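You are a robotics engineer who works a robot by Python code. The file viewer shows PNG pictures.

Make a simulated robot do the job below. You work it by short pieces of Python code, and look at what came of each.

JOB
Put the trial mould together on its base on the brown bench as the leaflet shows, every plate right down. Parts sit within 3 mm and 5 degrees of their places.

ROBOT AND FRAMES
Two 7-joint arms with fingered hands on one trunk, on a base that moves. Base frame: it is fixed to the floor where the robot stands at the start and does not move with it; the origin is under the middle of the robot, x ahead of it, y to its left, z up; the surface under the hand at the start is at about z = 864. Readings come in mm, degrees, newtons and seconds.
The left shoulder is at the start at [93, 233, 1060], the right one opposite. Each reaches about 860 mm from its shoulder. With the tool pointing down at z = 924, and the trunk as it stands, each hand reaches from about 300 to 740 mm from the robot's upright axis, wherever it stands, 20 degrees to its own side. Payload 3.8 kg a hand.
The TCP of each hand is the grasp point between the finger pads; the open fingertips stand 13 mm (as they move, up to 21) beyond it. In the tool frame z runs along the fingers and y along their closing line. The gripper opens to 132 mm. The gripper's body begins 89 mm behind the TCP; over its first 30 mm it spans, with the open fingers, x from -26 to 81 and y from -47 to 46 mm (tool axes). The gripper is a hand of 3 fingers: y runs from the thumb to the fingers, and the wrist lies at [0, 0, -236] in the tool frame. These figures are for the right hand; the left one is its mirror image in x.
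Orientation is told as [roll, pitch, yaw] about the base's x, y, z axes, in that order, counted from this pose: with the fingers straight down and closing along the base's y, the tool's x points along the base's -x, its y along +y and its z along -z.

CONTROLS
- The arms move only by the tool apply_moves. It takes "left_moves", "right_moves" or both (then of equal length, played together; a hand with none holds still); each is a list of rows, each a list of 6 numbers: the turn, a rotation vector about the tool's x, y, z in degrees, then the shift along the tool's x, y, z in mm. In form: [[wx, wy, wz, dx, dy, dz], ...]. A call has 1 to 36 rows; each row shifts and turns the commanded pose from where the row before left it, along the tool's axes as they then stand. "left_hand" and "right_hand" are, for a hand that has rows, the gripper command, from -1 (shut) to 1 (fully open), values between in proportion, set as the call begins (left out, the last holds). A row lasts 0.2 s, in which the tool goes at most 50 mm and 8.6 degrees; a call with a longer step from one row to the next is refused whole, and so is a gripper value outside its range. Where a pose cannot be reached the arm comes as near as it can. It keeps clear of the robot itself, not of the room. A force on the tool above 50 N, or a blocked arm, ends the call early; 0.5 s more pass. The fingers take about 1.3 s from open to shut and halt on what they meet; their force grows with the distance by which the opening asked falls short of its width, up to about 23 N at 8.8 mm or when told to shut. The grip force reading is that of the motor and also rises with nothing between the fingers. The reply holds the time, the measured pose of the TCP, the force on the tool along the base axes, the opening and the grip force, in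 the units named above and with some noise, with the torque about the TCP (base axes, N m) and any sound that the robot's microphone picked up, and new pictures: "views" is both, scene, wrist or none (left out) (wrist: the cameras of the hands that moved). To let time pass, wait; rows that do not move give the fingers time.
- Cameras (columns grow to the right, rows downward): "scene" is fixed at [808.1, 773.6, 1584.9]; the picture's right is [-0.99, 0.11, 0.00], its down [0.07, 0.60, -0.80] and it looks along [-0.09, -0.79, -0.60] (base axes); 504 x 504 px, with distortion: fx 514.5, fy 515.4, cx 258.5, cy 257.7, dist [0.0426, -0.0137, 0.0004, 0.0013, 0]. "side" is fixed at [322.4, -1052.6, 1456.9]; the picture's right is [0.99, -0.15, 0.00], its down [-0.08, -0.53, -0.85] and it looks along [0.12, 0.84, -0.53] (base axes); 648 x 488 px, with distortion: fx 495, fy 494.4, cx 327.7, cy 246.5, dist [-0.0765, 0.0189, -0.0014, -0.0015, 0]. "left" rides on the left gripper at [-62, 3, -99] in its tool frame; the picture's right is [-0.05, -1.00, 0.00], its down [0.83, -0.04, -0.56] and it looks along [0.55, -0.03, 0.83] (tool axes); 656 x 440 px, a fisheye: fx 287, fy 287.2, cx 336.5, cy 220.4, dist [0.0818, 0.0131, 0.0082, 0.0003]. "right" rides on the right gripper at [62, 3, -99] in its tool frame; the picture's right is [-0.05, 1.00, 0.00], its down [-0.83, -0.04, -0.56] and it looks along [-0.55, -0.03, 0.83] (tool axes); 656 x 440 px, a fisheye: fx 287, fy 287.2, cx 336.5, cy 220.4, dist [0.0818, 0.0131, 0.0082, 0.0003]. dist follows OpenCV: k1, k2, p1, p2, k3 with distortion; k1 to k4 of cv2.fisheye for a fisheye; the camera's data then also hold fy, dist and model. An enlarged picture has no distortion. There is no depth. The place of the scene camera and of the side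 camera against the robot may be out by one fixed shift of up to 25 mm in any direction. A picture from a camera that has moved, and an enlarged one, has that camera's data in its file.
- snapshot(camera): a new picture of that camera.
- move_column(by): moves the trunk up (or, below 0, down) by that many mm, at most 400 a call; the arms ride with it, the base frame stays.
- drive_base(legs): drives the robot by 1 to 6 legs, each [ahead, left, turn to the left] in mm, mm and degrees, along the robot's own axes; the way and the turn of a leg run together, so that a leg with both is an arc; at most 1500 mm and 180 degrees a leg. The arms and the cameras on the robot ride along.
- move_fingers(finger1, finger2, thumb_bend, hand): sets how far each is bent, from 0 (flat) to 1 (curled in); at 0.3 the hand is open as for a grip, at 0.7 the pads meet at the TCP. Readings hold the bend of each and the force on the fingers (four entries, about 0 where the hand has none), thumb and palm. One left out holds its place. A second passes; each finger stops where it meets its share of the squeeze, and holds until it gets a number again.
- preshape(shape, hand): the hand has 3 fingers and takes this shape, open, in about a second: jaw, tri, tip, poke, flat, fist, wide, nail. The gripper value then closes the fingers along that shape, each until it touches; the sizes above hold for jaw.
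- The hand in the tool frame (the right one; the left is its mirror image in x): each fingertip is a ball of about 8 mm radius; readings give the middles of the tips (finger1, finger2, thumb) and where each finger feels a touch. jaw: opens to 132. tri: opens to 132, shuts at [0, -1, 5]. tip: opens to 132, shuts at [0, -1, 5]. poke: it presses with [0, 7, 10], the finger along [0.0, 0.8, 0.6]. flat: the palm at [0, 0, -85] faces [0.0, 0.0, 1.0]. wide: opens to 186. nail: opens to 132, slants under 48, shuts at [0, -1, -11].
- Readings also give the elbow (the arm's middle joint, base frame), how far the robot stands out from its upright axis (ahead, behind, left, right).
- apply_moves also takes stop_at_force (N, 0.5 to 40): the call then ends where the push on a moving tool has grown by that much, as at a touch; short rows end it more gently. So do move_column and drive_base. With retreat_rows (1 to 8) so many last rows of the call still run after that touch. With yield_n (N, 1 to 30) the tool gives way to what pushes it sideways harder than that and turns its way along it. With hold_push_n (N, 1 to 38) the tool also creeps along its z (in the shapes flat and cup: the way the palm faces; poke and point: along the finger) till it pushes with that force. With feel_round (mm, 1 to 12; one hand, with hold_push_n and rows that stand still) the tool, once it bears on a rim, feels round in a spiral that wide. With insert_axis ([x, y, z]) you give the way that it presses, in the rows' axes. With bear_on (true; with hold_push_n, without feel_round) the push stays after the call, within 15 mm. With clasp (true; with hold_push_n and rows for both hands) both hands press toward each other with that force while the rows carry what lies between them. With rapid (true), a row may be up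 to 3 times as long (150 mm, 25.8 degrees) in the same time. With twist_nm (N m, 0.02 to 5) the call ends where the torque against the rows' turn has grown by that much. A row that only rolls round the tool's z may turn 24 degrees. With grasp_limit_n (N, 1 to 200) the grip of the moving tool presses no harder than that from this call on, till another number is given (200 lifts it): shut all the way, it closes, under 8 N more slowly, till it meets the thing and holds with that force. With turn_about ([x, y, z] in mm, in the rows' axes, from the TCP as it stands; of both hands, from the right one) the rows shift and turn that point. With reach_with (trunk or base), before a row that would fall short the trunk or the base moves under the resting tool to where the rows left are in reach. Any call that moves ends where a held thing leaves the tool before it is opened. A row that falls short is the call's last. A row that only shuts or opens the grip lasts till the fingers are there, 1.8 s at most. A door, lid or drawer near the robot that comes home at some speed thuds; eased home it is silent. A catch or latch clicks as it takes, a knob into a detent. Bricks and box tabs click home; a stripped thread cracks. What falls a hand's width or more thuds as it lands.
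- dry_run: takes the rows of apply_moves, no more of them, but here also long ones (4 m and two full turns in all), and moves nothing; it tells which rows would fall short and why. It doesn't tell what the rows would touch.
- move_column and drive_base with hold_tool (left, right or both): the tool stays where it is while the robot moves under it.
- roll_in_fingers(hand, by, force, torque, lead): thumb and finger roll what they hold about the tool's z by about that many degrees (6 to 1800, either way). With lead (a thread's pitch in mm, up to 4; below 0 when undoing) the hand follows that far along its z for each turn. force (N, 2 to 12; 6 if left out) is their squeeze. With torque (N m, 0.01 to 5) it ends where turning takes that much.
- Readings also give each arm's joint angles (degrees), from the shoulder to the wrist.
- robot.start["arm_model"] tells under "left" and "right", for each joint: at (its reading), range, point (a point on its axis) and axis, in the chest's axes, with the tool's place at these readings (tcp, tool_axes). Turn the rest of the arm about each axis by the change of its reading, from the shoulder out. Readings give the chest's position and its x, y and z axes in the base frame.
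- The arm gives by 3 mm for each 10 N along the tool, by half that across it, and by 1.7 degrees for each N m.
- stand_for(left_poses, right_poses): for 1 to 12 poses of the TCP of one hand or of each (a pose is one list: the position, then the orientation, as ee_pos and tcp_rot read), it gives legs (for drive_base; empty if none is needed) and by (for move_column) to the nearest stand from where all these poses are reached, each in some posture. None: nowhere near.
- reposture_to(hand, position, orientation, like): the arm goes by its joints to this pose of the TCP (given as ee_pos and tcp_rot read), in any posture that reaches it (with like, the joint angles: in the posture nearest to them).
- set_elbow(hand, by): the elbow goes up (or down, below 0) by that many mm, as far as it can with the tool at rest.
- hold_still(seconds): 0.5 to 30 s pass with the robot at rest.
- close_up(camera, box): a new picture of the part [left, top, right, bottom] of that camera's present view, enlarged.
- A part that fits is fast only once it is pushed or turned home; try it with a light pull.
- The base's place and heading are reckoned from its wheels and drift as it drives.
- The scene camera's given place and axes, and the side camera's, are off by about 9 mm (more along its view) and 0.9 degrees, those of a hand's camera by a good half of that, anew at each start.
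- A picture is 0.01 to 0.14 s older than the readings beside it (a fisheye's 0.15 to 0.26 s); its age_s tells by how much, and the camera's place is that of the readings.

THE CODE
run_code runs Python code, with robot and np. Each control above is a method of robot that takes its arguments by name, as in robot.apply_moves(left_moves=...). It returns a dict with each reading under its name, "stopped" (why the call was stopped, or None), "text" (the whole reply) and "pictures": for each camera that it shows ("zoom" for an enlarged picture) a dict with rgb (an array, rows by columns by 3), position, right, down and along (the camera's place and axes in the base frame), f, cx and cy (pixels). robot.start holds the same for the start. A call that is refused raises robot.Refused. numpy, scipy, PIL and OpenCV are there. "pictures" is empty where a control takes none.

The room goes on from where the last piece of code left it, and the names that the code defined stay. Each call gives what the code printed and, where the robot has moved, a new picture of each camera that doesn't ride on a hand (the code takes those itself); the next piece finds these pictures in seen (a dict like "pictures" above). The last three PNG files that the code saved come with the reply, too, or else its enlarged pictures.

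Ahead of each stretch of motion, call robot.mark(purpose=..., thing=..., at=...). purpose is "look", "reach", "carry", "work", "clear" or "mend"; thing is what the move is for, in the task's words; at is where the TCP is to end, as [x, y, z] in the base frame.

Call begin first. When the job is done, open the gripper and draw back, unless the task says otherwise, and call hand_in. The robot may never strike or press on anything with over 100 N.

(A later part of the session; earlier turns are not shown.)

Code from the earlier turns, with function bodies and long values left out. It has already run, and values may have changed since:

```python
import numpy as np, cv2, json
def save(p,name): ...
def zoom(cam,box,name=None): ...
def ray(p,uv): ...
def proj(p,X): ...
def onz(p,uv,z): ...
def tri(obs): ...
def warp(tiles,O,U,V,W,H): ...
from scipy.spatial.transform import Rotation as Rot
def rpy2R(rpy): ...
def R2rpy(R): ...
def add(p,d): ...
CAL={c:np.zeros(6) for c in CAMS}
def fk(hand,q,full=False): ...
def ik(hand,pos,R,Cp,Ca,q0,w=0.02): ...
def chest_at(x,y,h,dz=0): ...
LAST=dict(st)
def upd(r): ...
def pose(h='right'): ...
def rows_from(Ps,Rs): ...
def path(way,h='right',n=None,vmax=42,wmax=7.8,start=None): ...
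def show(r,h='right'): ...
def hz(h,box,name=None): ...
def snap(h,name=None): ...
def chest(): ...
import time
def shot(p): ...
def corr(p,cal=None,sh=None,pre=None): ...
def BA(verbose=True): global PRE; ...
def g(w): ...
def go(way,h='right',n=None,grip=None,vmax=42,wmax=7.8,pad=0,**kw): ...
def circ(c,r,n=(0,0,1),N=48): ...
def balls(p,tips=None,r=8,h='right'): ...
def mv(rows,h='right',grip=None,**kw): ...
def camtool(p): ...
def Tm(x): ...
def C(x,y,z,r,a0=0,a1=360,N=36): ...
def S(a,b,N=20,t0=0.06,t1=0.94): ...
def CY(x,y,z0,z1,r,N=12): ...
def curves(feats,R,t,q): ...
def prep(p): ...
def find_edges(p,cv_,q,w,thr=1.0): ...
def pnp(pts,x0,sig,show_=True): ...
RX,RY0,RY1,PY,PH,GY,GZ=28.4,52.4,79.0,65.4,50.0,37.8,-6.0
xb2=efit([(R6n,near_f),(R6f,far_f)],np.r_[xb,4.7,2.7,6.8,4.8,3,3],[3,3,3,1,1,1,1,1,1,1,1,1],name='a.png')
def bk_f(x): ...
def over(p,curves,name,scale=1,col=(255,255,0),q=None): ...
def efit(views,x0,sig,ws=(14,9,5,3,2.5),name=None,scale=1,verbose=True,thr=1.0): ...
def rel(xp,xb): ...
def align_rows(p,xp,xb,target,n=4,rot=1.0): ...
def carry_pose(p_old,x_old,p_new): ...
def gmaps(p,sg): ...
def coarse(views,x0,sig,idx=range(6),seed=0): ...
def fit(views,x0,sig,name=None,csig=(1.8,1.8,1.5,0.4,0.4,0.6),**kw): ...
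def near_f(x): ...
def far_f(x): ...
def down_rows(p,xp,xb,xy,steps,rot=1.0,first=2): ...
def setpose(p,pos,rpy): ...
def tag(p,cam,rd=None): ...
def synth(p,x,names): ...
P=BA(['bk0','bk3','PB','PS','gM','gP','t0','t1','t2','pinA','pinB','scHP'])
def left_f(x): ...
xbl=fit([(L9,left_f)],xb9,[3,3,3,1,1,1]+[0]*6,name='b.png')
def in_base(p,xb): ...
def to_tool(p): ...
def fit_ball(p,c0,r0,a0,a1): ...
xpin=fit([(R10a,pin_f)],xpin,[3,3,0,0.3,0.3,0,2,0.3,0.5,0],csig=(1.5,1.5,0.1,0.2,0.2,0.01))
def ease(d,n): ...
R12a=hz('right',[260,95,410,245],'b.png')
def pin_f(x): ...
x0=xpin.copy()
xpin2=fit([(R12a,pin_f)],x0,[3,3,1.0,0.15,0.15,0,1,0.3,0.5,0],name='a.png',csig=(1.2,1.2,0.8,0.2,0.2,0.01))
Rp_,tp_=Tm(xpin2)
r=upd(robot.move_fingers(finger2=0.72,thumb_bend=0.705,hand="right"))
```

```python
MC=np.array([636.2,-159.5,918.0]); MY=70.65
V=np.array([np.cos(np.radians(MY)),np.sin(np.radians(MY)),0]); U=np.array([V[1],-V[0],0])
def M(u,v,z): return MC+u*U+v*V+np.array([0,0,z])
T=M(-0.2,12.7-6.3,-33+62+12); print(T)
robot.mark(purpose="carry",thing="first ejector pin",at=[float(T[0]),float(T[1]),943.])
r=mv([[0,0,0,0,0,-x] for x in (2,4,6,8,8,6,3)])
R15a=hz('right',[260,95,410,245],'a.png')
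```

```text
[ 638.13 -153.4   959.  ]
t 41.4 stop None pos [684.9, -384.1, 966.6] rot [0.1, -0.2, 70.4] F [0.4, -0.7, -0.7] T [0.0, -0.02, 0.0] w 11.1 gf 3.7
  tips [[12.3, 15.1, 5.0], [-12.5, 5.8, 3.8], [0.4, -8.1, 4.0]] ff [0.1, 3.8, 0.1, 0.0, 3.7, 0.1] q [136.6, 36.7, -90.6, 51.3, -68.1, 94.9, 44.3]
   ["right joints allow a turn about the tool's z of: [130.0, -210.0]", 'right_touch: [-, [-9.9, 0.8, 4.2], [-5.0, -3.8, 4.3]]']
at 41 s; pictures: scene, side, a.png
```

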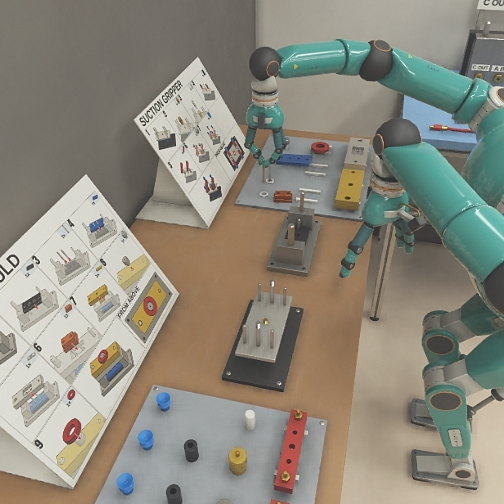

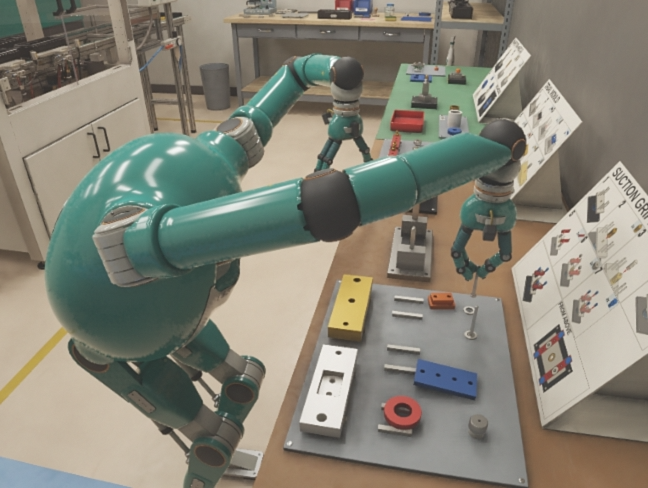

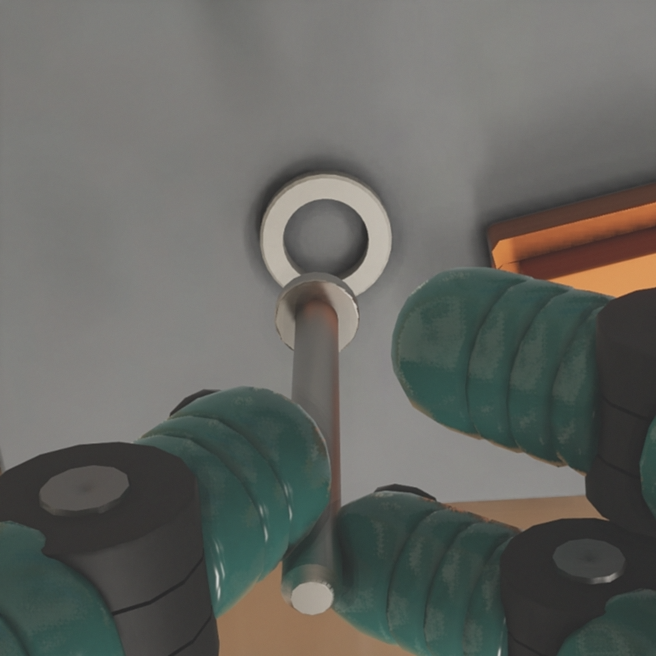

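```python
T=M(-0.2-1.6,12.7-6.0,-33+62+14)
w=[[*M(110,-130,80),0,0,70.6],[*M(62,-30,90),0,0,70.6],[*M(8,5,80),0,0,70.6],[*T,0,0,70.6]]
r=go(w,vmax=28,pad=3)
R16n=hz('right',[240,0,410,140]); R16f=hz('right',[275,200,415,340]); R16m=hz('right',[275,105,395,245],'a.png'); L16=hz('left',[265,255,425,415],'b.png'); snap('right','c.png')
```

```text
t 44.9 stop None pos [634.4, -154.5, 959.6] rot [-0.1, 0.3, 70.9] F [0.0, 0.3, -1.4] T [0.02, 0.01, 0.0] w 11.1 gf 3.5
  tips [[12.3, 15.1, 5.0], [-12.5, 5.8, 3.8], [0.4, -8.1, 4.0]] ff [0.1, 3.7, 0.1, 0.0, 3.7, 0.0] q [142.7, 15.5, -86.7, 53.6, -65.4, 92.6, 68.4]
   ["right joints allow a turn about the tool's z of: [110.0, -240.0]", 'right_touch: [-, [-8.6, 1.1, 4.2], [-5.6, -3.5, 4.9]]']
at 45 s; pictures: scene, side, a.png, b.png, c.png
```

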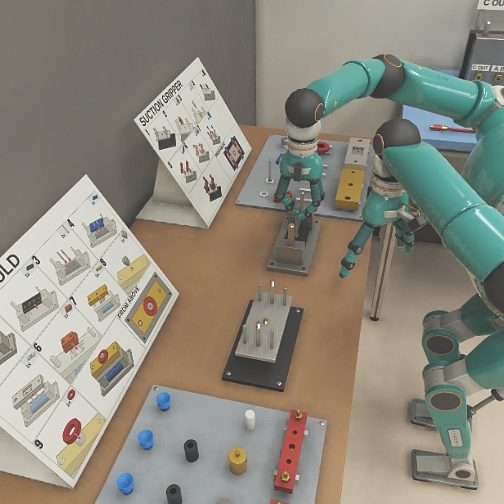

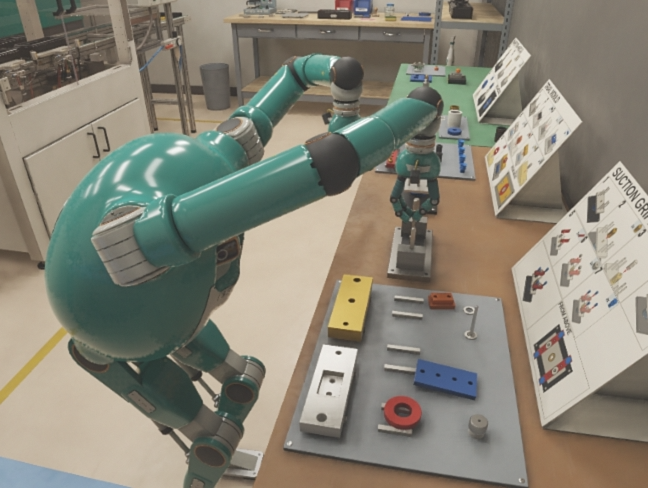

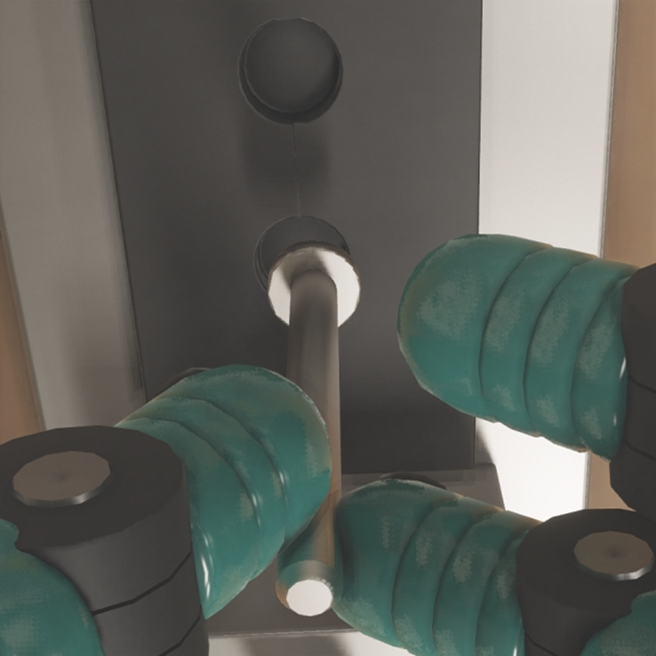

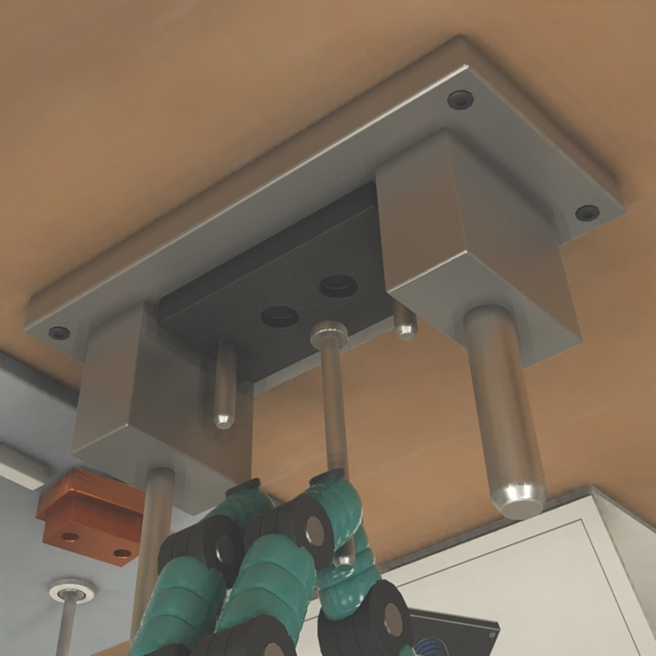

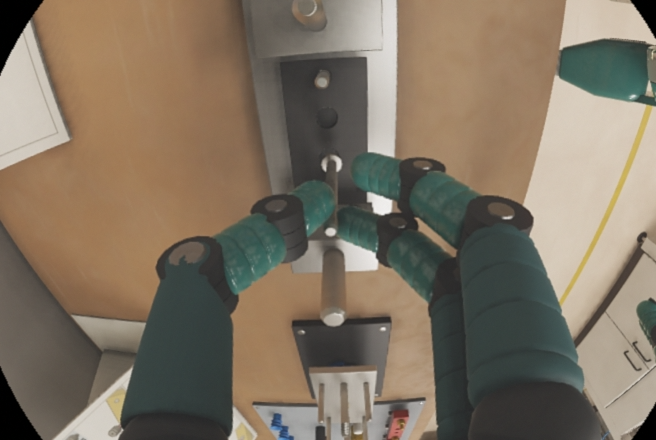

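```python
CAL['fixed']=np.zeros(6)
def mframe(p,xb):
    o=in_base(p,xb); o={k:v for k,v in o.items() if k not in('Rt','tcp')}; o['cam']='fixed'; return o
def far2_f(x):
    rb,fb,ch=x[8],x[9],x[11]
    return [C(0,PY,PH,fb),C(0,PY,PH-ch,rb,180,360,18),CY(0,PY,16,PH-ch,rb),S((RX,RY1,0),(8,RY1,0),10),S((-RX,RY1,0),(-10,RY1,0),10),S((-RX,RY1,0),(-RX,RY0+10,0),8),S((RX,RY1,0),(RX,RY0+10,0),8)],x[:6]
XB=np.r_[MC,0,0,MY,xb2[6:]]
xb16=fit([(R16n,near_f),(R16f,far2_f)],XB,[3,3,3,1,1,1]+[0]*6,name='a.png')
tag(L16,'left'); xbl=fit([(L16,left_f)],xbl,[3,3,3,1,1,1]+[0]*6)
L16z=hz('left',[305,290,415,400],'c.png')
qr=mframe(R16m,xb16); ql=mframe(L16z,xbl)
def pock_f(x): return [C(0,0,0,6.73)],x[:6]
pn=efit([(qr,pock_f),(ql,pock_f)],[-0.25,-12.9,-33,0,0,90],[2,2,2,0,0,0],ws=(8,5,3,2.5),thr=0.6)
pf=efit([(qr,lambda x:([C(0,0,0,6.73,190,330)],x[:6])),(ql,pock_f)],[-0.25,12.9,-33,0,0,90],[2,2,2,0,0,0],ws=(8,5,3,2.5),thr=0.6)
print('head',tri([(qr,(314,289)),(mframe(L16,xbl),(329,337))]),'top',tri([(qr,(310,598)),(mframe(L16,xbl),(345,562))]))
over(qr,[circ(pn[:3],6.73),circ(pf[:3],6.73)],'b.png')
```

```text
fit [ 636.61 -159.88  919.48   -0.06    0.19   70.71    4.43    2.44    6.91    4.87    3.24    3.08] 
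 sd [0.02 0.02 0.05 0.04 0.04 0.01 0.   0.   0.   0.   0.   0.  ] n 178 med 0.19
fit [ 635.   -156.92  918.     -0.16    0.07   71.01    4.43    2.44    6.91    4.87    3.24    3.08] 
 sd [0.12 0.17 0.14 0.05 0.11 0.06 0.   0.   0.   0.   0.   0.  ] n 175 med 0.38
fit [  0.06 -12.98 -33.95   0.     0.    90.  ] 
 sd [0.03 0.04 0.08 0.   0.   0.  ] n 49 med 0.27
fit [  0.19  12.6  -33.26   0.     0.    90.  ] 
 sd [0.04 0.04 0.08 0.   0.   0.  ] n 42 med 0.14
head (array([ -1.82,   9.71, -16.15]), [0.1, 0.1]) top (array([-2.14, 12.55, 47.34]), [0.1, 0.1])
at 45 s; pictures: a.png, c.png, b.png
```

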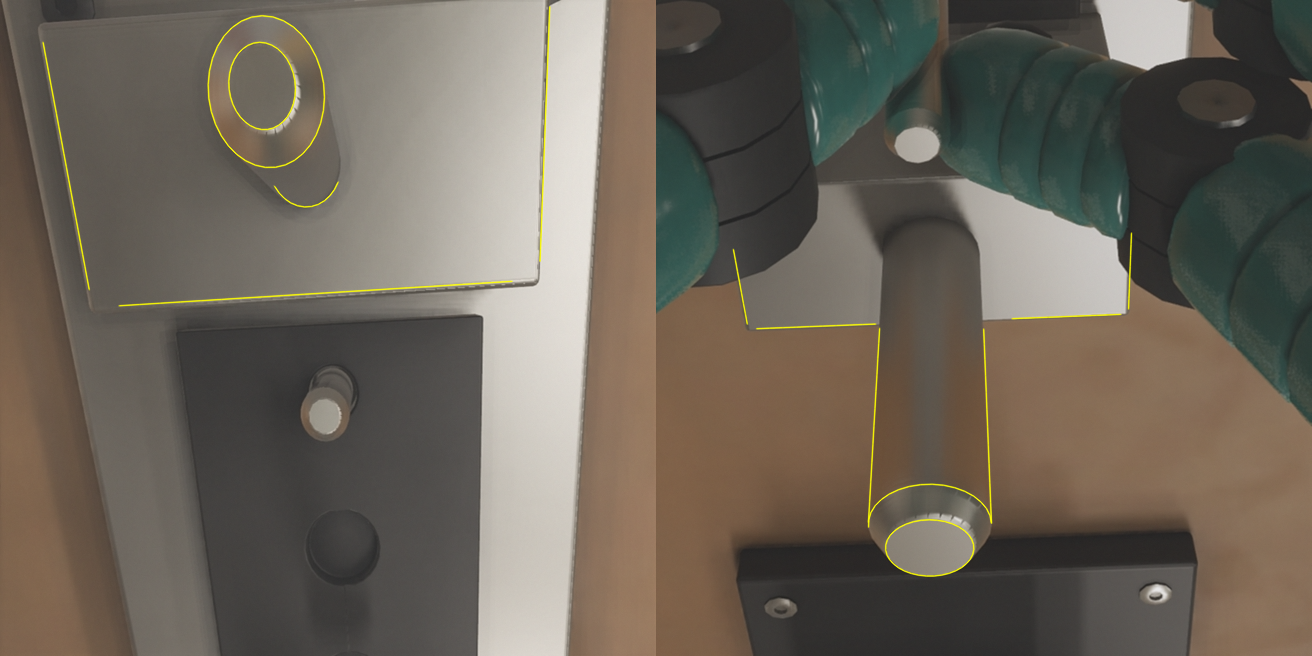

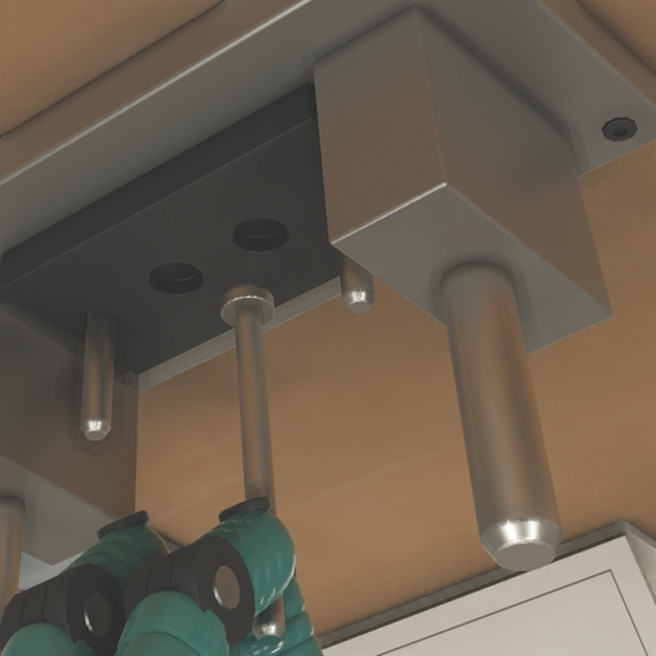

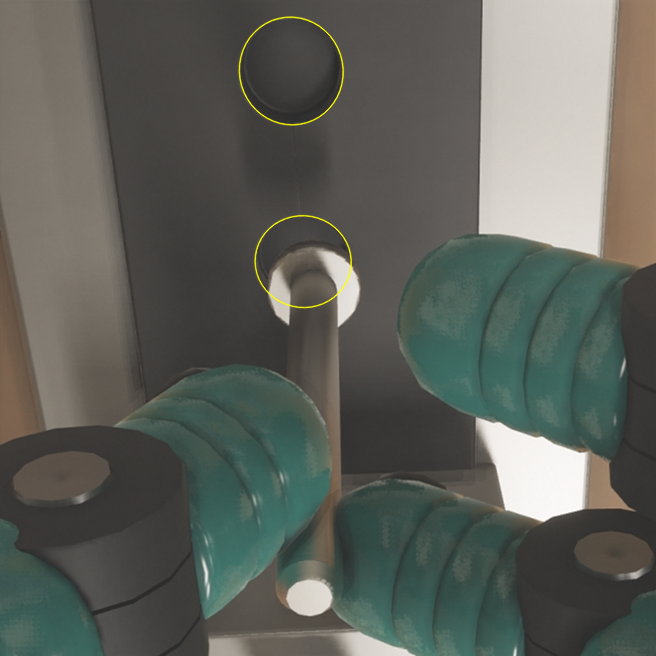

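```python
def move_in_M(p,xb,pt,target,axis=None,n=4,pad=2):
    """rows that take the mould-frame point pt (riding with the tool) to target, and turn 'axis' upright"""
    Rb,tb=Tm(xb); dR=np.eye(3)
    if axis is not None:
        a=Rb@np.array(axis,float); a/=np.linalg.norm(a); c=np.cross(a,Rb[:,2]); dR=Rot.from_rotvec(c/max(np.linalg.norm(c),1e-9)*np.arcsin(np.linalg.norm(c))).as_matrix()
    a0=Rb@np.array(pt,float)+tb; a1=Rb@np.array(target,float)+tb; rv=Rot.from_matrix(dR).as_rotvec()
    v=np.minimum(1,np.minimum(np.arange(n)+0.8,n-np.arange(n)-0.4)/1.8); s=np.r_[0,np.cumsum(v)]/v.sum(); sl=np.minimum(1,s*1.6); d=a1-a0
    Ps=[];Rs=[]
    for a,b in zip(s,sl):
        D=Rot.from_rotvec(rv*b).as_matrix(); Ps.append(a0+np.r_[d[:2]*b,d[2]*a]+D@(p['tcp']-a0)); Rs.append(D@p['Rt'])
    return rows_from(Ps,Rs)+[[0.]*6]*pad
r=mv(move_in_M(R16m,xb16,[-1.82,9.71,-16.15],[0.1,12.7,-27],axis=[-0.32,2.84,63.5],n=5,pad=3))
def look_pin():
    n_=hz('right',[240,0,410,140]); f_=hz('right',[275,210,415,350]); m_=hz('right',[275,105,395,245]); l_=hz('left',[265,255,425,415]); lz=hz('left',[305,290,415,400])
    xb=fit([(n_,near_f),(f_,far2_f)],XB,[3,3,3,1,1,1]+[0]*6,verbose=False); xl=fit([(l_,left_f)],xbl,[3,3,3,1,1,1]+[0]*6,verbose=False); print(xb[:6],xl[:6])
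    return m_,xb,mframe(m_,xb),mframe(lz,xl)
R17m,xb17,qr,ql=look_pin()
def head_r(x): return [C(0,0,0,x[6],-30,30,8),C(0,0,0,x[6],150,210,8),C(0,0,0,x[6],30,55,5),C(0,0,0,x[6],125,150,5),C(0,0,-x[7],x[6],215,325,16)],x[:6]
def head_l(x): return [C(0,0,0,x[6],-10,-20+95,12),C(0,0,0,x[6],200,290,12),C(0,0,-x[7],x[6],80,190,16),CY(0,0,6,30,2.95,10)],x[:6]
xh=fit([(qr,head_r),(ql,head_l)],[0.1,12.7,-27,0,0,90,5.7,3],[2,2,2,1,1,0,0.4,0.5],name='a.png',csig=(1,1,1,0.3,0.3,0.01))
```

```text
t 46.6 stop None pos [636.3, -151.5, 948.9] rot [0.1, -2.1, 70.8] F [0.2, -0.3, -0.3] T [-0.01, -0.04, -0.02] w 11.1 gf 3.4
  tips [[12.3, 15.1, 5.0], [-12.5, 5.8, 3.8], [0.4, -8.1, 4.0]] ff [0.0, 3.7, 0.1, 0.0, 3.6, 0.0] q [141.1, 17.3, -86.3, 56.8, -65.9, 89.3, 69.4]
   ["right joints allow a turn about the tool's z of: [110.0, -240.0]", 'right_touch: [-, [-8.6, 1.1, 4.6], [-4.9, -4.4, 4.2]]']
[ 636.3  -157.57  919.62   -0.04   -0.04   70.64] [ 635.01 -156.88  917.94   -0.16    0.28   71.02]
fit [ -0.19  13.15 -25.75  -0.61  -0.01  90.     5.81   2.73] 
 sd [0.04 0.04 0.13 0.53 0.66 0.   0.04 0.19] n 60 med 0.34
at 47 s; pictures: scene, side, a.png
```

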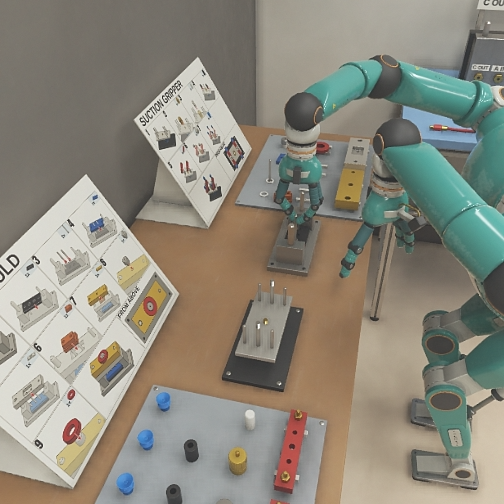

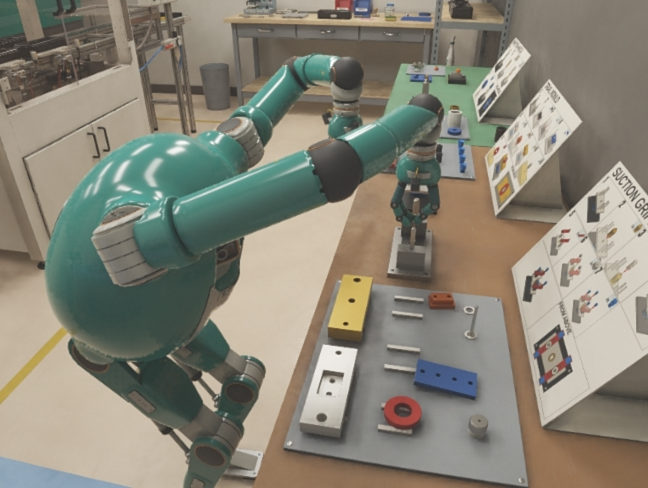

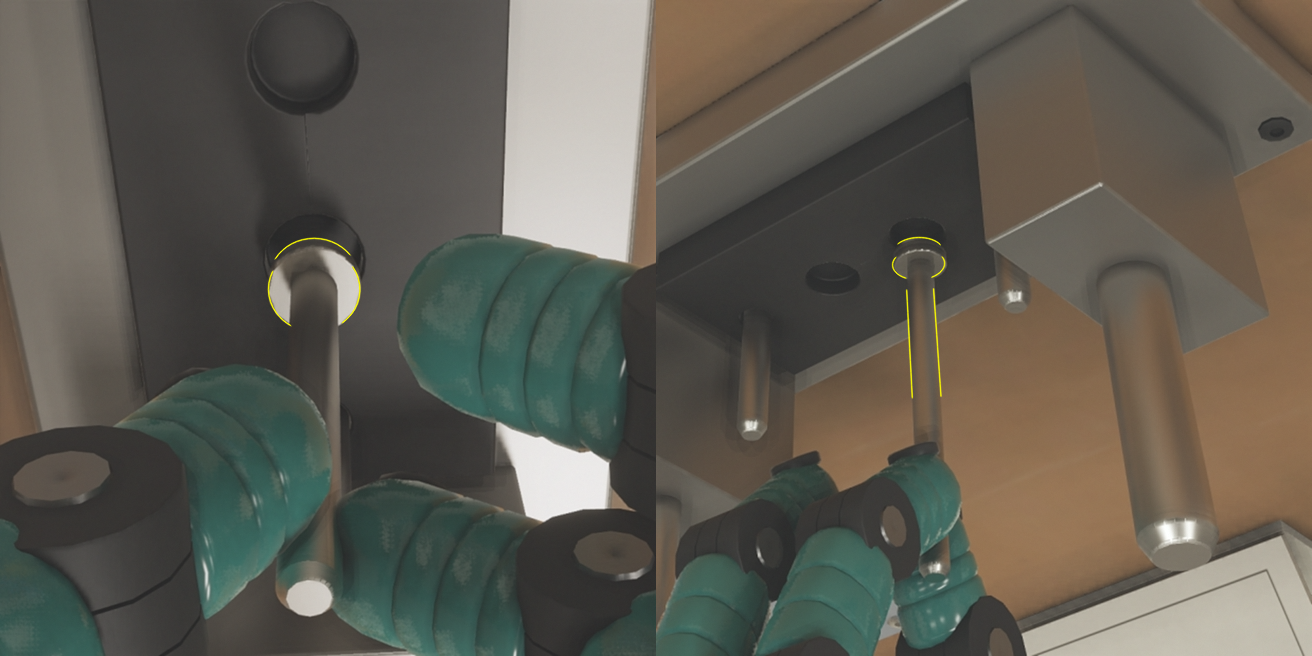

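```python
rows=move_in_M(R17m,xb17,xh[:3],[0.1,12.7,-34.3],n=7,pad=0)
r=mv(rows,stop_at_force=2.0)
time.sleep(0.3)
R18m,xb18,qr,ql=look_pin(); save(R18m,'a.png'); save(ql,'b.png')
```

```text
t 48.2 stop None pos [637.0, -153.9, 940.8] rot [0.1, -2.1, 70.8] F [-0.2, -0.5, 0.2] T [0.01, 0.0, 0.0] w 11.1 gf 3.3
  tips [[12.3, 15.1, 5.0], [-12.5, 5.8, 3.8], [0.4, -8.1, 4.0]] ff [0.0, 3.9, 0.0, 0.0, 3.6, 0.1] q [140.4, 17.6, -86.6, 57.8, -66.3, 88.4, 69.8]
   ["right joints allow a turn about the tool's z of: [110.0, -240.0]", 'right_touch: [-, [-9.4, 1.7, 4.1], [-5.4, -4.4, 4.2]]']
[ 637.08 -158.93  919.59   -0.01   -0.06   70.64] [ 635.08 -157.03  918.03   -0.22   -0.05   70.93]
at 48 s; pictures: scene, side, a.png, b.png
```

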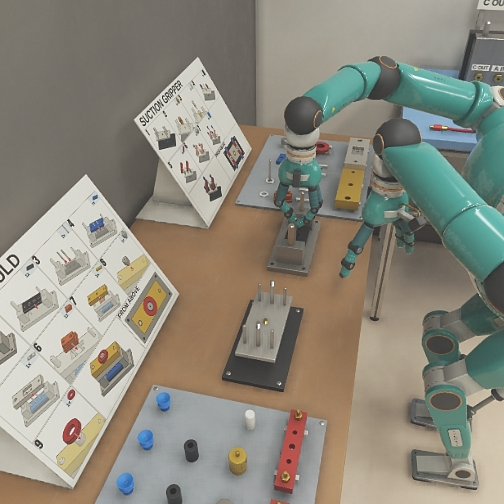

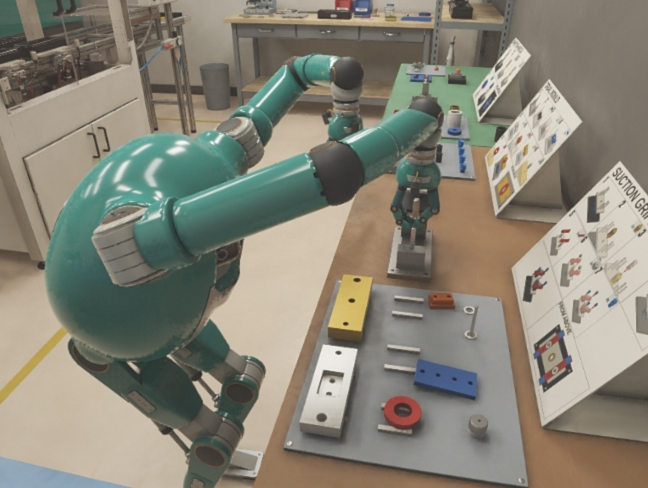

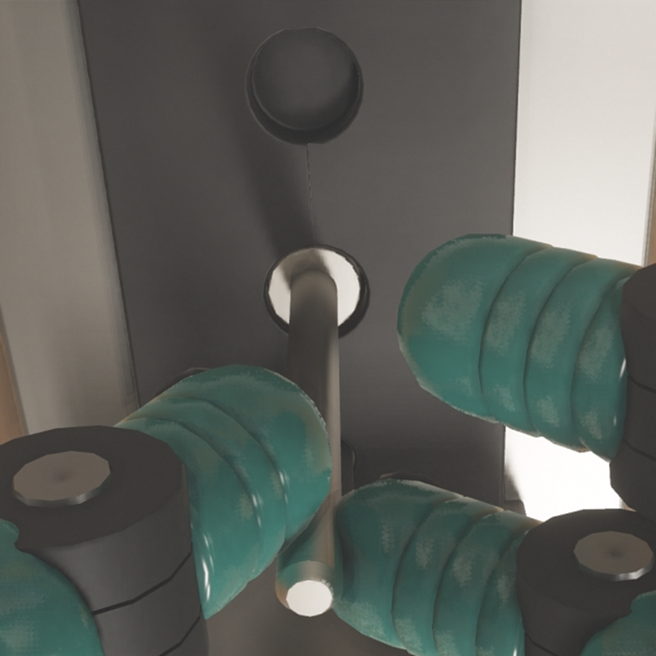

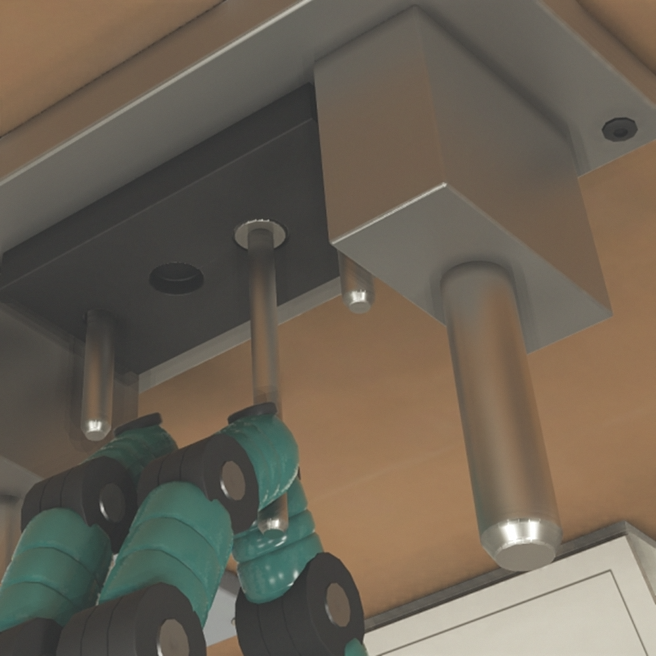

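```python
robot.mark(purpose="clear",thing="first ejector pin",at=[637.,-154.,990.])
r=upd(robot.move_fingers(finger2=0.655,thumb_bend=0.645,hand="right")); show(r)
time.sleep(0.3); hz('right',[275,105,395,245],'a.png')
tB=P['pinB']+(np.array([685.5,-384.7,930.2])-P['pinA']); print(tB)
p_,r_=pose()
robot.mark(purpose="reach",thing="second ejector pin",at=[float(x) for x in tB])
r=go([[p_[0],p_[1],968,0,-1.5,70.7],[p_[0]+3,p_[1]-14,998,0,-0.5,70.6],[650,-300,1005,0,0,70.5],[tB[0],tB[1]+6,985,0,0,70.5],[tB[0],tB[1],960,0,0,70.5],[tB[0],tB[1],930.5,0,0,70.5]],vmax=32,pad=2)
R19a=hz('right',[260,95,410,245])
x0=xpin2.copy(); x0[:3]=R19a['tcp']+R19a['Rt']@[-6.3,-0.7,61]; x0[6]=66.7; x0[7]=2.95; x0[8]=5.8; x0[9]=3.0; x0[3:5]=0
def pin_f(x):
    L,rp,rh,hh=x[6:10]
    return [C(0,0,L,1.85),CY(0,0,14,L-2,rp,20),C(0,0,hh,rh,-40,50,12),C(0,0,hh,rh,130,220,12)],x[:6]
xpin3=fit([(R19a,pin_f)],x0,[3,3,1.0,0.15,0.15,0,0.5,0.1,0.1,0],name='b.png',csig=(1.8,1.8,0.8,0.2,0.2,0.01))
Rp_,tp_=Tm(xpin3)
for z in (0,57,xpin3[6]): print(z,R19a['Rt'].T@(Rp_@[0,0,z]+tp_-R19a['tcp']))
xx=efit([(R12a,pin_f)],np.r_[xpin2[:6],x0[6:]],[3,3,1.0,0.15,0.15,0,0.5,0.1,0.1,0]); print('first pin, same model',R12a['Rt'].T@(Tm(xx)[0]@[0,0,57]+xx[:3]-R12a['tcp']))
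hz('left',[305,290,415,400],'c.png')
```

```text
t 49.6 stop None pos [637.7, -154.1, 939.1] rot [0.1, -2.1, 70.8] F [-0.2, 0.2, 1.0] T [0.0, -0.02, -0.03] w 20.5 gf 0.1
  tips [[12.3, 15.1, 5.0], [-13.0, 16.0, 5.5], [-0.4, -18.8, 4.1]] ff [0.0, 0.0, 0.0, 0.0, 0.1, 0.0] q [140.3, 17.6, -86.7, 57.9, -66.4, 88.3, 69.8]
[ 662.55 -450.39  930.43]
t 53.4 stop None pos [663.0, -449.1, 931.0] rot [0.1, -0.4, 70.4] F [-0.6, 0.3, -1.0] T [0.0, 0.0, 0.03] w 20.5 gf 0.1
  tips [[12.3, 15.1, 5.0], [-13.0, 16.0, 5.5], [-0.4, -18.8, 4.1]] ff [0.1, 0.0, 0.0, 0.0, 0.1, 0.0] q [131.1, 47.7, -90.2, 62.7, -71.0, 90.8, 43.3]
   ["right joints allow a turn about the tool's z of: [130.0, -210.0]"]
fit [ 664.7  -443.87  871.29    0.09   -0.06   70.4    66.73    2.93    5.83    3.  ] 
 sd [0.13 0.31 0.74 0.14 0.04 0.   0.34 0.02 0.05 0.  ] n 73 med 0.14
0 [-5.08  0.05 59.75]
57 [-5.39  0.2   2.75]
66.73309624672783 [-5.44  0.23 -6.98]
fit [ 688.43 -378.1   870.59   -0.27    0.21   70.4    66.58    2.96    5.85    3.  ] 
 sd [0.13 0.31 0.74 0.14 0.04 0.   0.34 0.02 0.04 0.  ] n 74 med 0.15
first pin, same model [-7.47 -0.76  2.62]
at 53 s; pictures: scene, side, a.png, b.png, c.png
```

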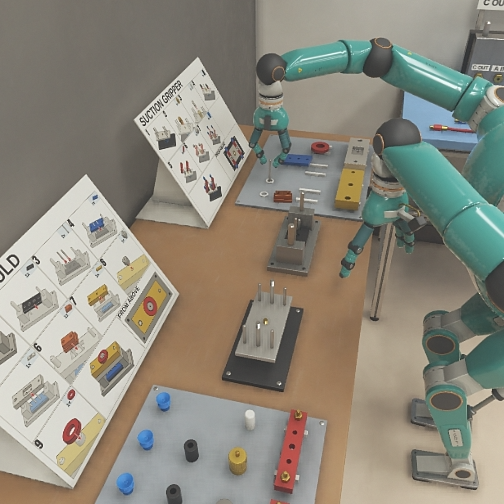

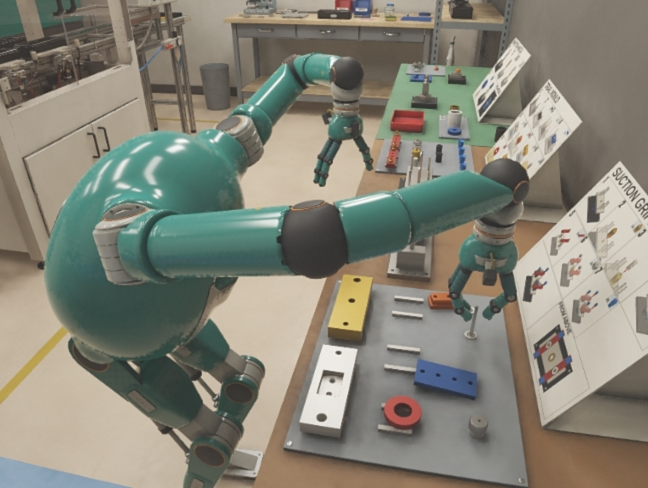

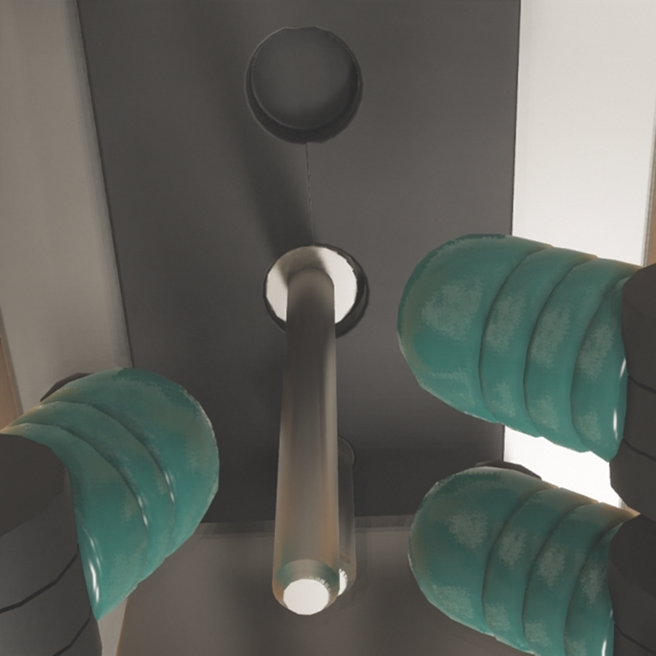

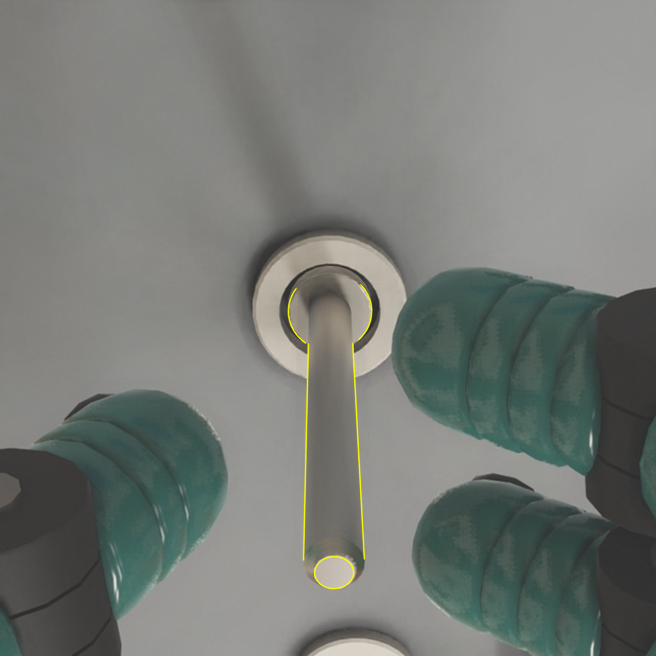

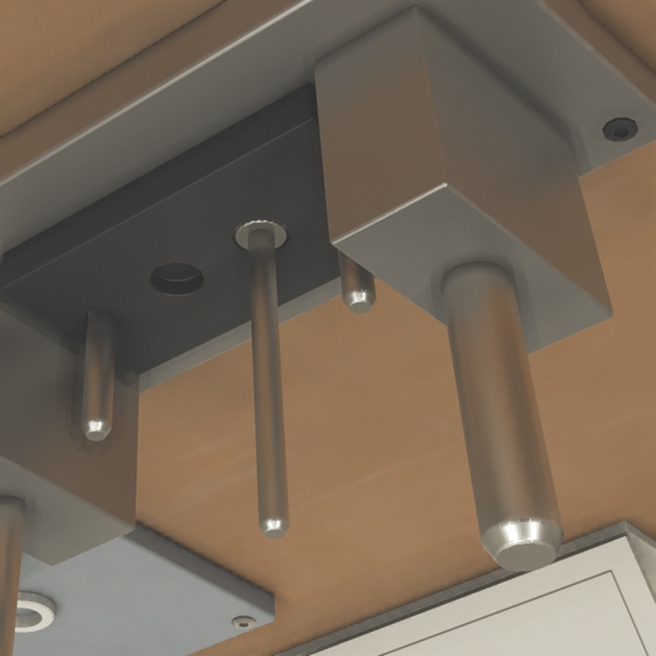

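```python
r=mv([[0,0,0,0.7,0.7,0.4]]*2+[[0]*6])
r=upd(robot.move_fingers(finger2=0.72,thumb_bend=0.705,hand="right")); show(r); print(r['right_bend'])
time.sleep(0.3); R20a=hz('right',[260,95,410,245],'a.png')
```

```text
t 54.1 stop None pos [660.5, -450.1, 929.6] rot [0.1, -0.4, 70.4] F [-0.4, 0.6, 0.3] T [0.03, 0.01, -0.01] w 20.5 gf 0.0
  tips [[12.3, 15.1, 5.0], [-13.0, 16.0, 5.5], [-0.4, -18.8, 4.1]] ff [0.0, 0.1, 0.0, 0.0, 0.1, 0.1] q [131.0, 48.2, -90.2, 63.5, -71.0, 90.6, 43.6]
   ["right joints allow a turn about the tool's z of: [130.0, -210.0]"]
t 55.4 stop None pos [660.6, -449.8, 929.6] rot [0.1, -0.4, 70.4] F [-0.2, 0.7, -0.2] T [-0.02, 0.01, -0.02] w 12.0 gf 1.3
  tips [[12.3, 15.1, 5.0], [-12.0, 8.2, 3.3], [-0.4, -10.0, 3.6]] ff [0.1, 0.8, 0.1, 0.2, 0.8, 0.0] q [131.0, 48.1, -90.2, 63.5, -71.0, 90.6, 43.6]
   ['right_touch: [-, [-8.3, 1.8, 3.6], [-4.7, -3.8, 3.5]]']
[0.66, 0.71, 0.7]
at 55 s; pictures: scene, side, a.png
```

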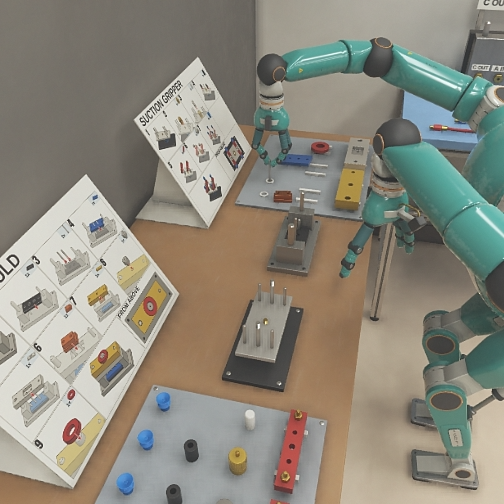

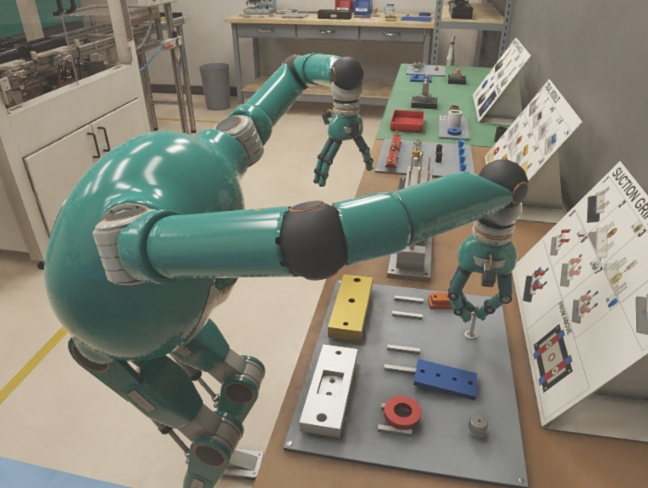

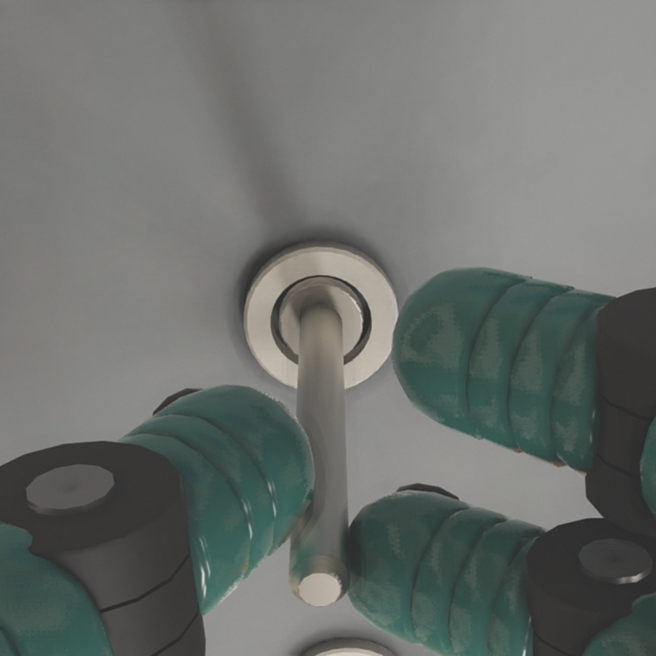

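```python
r=upd(robot.move_fingers(finger2=0.722,thumb_bend=0.708,hand="right")); show(r); print(r['right_bend'])
time.sleep(0.3); R20a=hz('right',[260,95,410,245],'a.png')
```

```text
t 56.3 stop None pos [660.5, -449.8, 929.6] rot [0.1, -0.4, 70.4] F [-0.1, -0.5, -0.3] T [0.01, 0.0, 0.04] w 11.6 gf 3.2
  tips [[12.3, 15.1, 5.0], [-12.1, 5.4, 3.7], [0.0, -9.3, 3.8]] ff [0.0, 2.7, 0.1, 0.0, 2.7, 0.0] q [131.0, 48.1, -90.2, 63.5, -71.0, 90.6, 43.6]
   ['right_touch: [-, [-8.5, 0.7, 4.3], [-5.1, -4.0, 4.4]]']
[0.66, 0.71, 0.7]
at 56 s; pictures: scene, side, a.png
```

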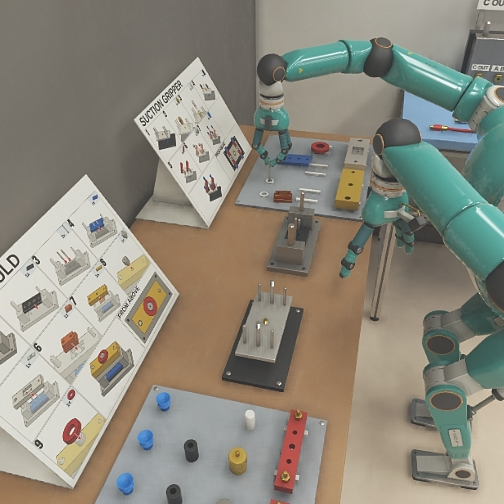

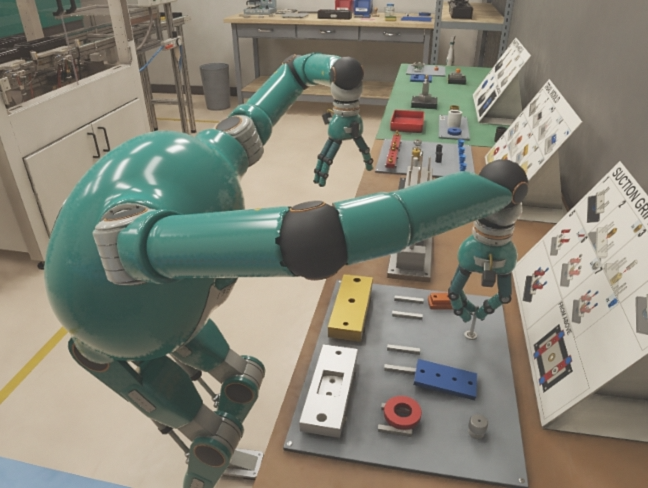

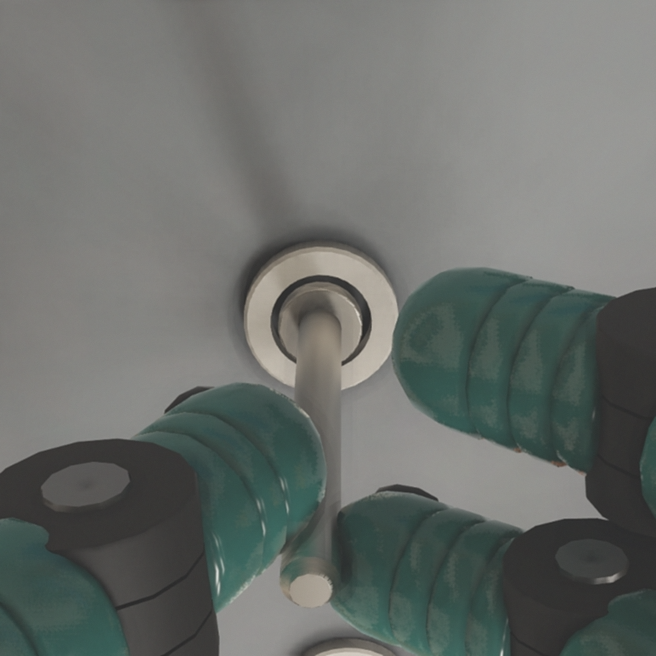

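```python
p_,r_=pose(); T=M(-0.5,-12.9-6.3,-33+62+12)
robot.mark(purpose="carry",thing="second ejector pin",at=[float(T[0]),float(T[1]),941.])
w=[[p_[0],p_[1],945,0,-0.4,70.4],[p_[0]+1,p_[1]+8,980,0,-0.4,70.4],[*M(100,-170,88),0,-0.5,70.6],[*M(55,-45,90),0,-0.6,70.6],[*M(6,-20,78),0,-0.8,70.6],[*T,0,-0.8,70.6]]
r=go(w,vmax=26,pad=3)
R21m,xb21,qr,ql=look_pin()
xh=fit([(qr,head_r),(ql,head_l)],[-0.5,-13,-18,0,0,90,5.8,2.8],[3,3,3,3,3,0,0,0],name='a.png',csig=(2,2,1.5,1.5,1.5,0.01))
```

```text
t 60.6 stop None pos [628.3, -177.4, 958.7] rot [0.1, -0.7, 70.7] F [0.3, 0.5, -0.2] T [0.01, -0.06, 0.0] w 11.7 gf 2.7
  tips [[12.3, 15.1, 5.0], [-12.1, 5.4, 3.7], [0.7, -9.0, 5.5]] ff [0.1, 2.5, 0.0, 0.0, 2.6, 0.0] q [142.1, 21.6, -87.8, 61.8, -64.6, 89.7, 70.0]
   ["right joints allow a turn about the tool's z of: [130.0, -240.0]", 'right_touch: [-, [-9.3, -0.1, 4.2], [-4.7, -3.5, 4.2]]']
[ 636.12 -158.7   920.1    -0.1     0.33   70.73] [ 635.29 -157.26  916.98    0.31    0.5    70.91]
fit [ -1.2  -11.4  -16.51  -0.13  -0.13  90.     5.8    2.8 ] 
 sd [0.03 0.04 0.05 0.59 0.65 0.   0.   0.  ] n 73 med 0.15
at 61 s; pictures: scene, side, a.png
```

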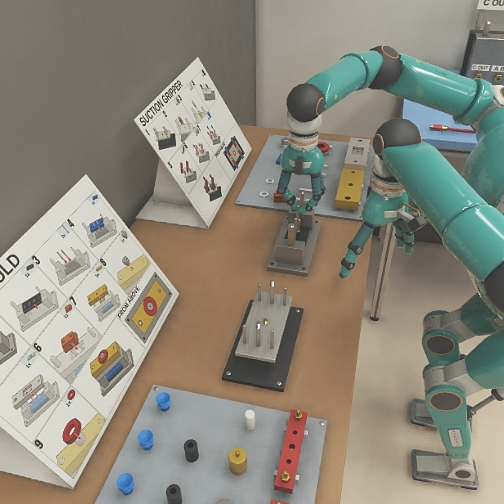

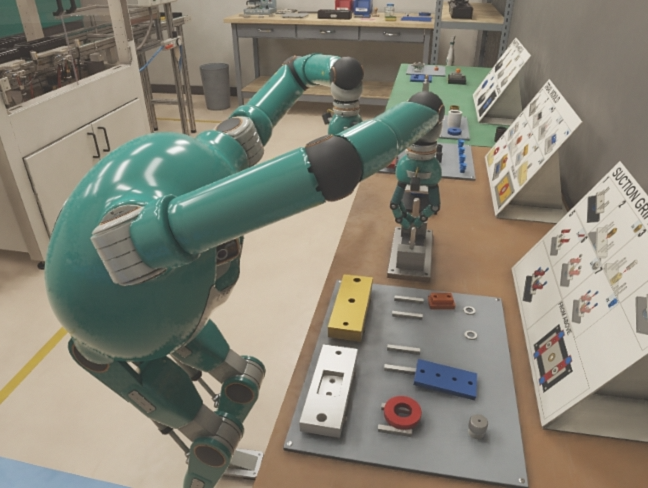

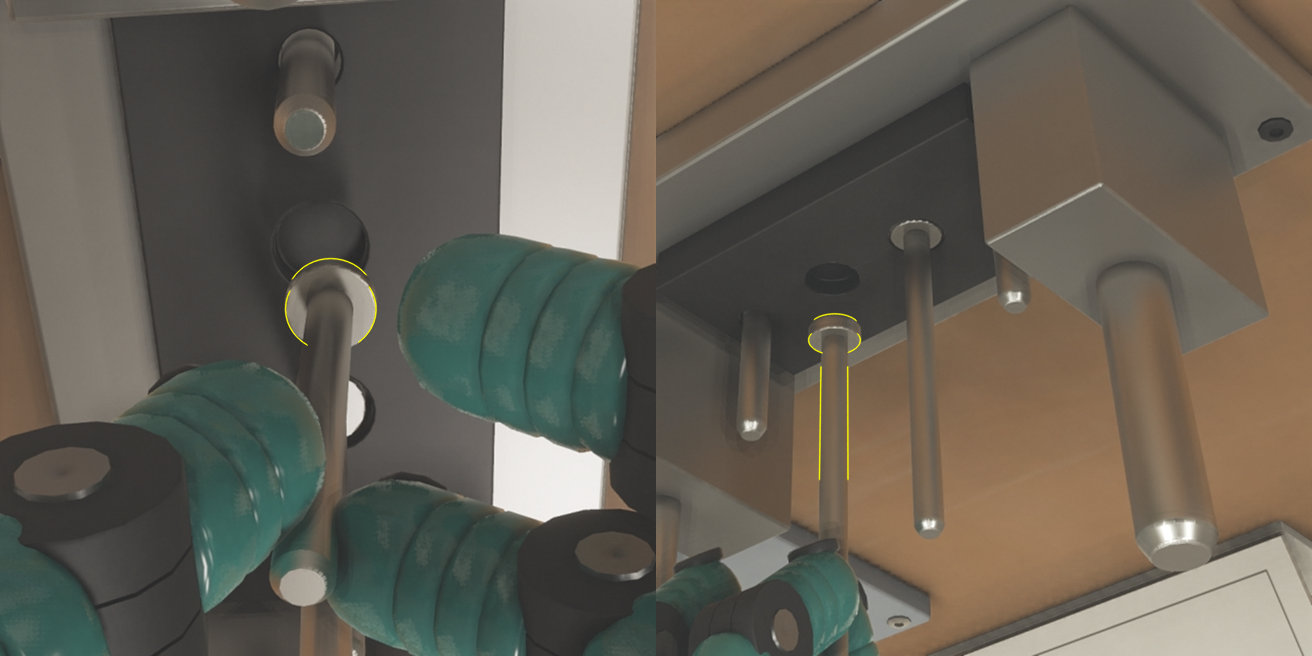

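```python
pn=efit([(qr,lambda x:([C(0,0,0,6.73,150,390)],x[:6])),(ql,pock_f)],[0,-12.9,-33.5,0,0,90],[2,2,2,0,0,0],ws=(8,5,3,2.5),thr=0.6)
d=ray(qr,(303,587))[0]; o=qr['position']-xh[:3]; b=o@d; t=-b-np.sqrt(b*b-(o@o-63.5**2)); top=qr['position']+t*d; print('top',top,'axis',top-xh[:3])
```

```text
fit [  0.02 -13.68 -32.73   0.     0.    90.  ] 
 sd [0.04 0.05 0.08 0.   0.   0.  ] n 41 med 0.51
top [  1.03 -13.99  46.89] axis [ 2.23 -2.59 63.41]
at 61 s; pictures: none, as the robot has not moved
```

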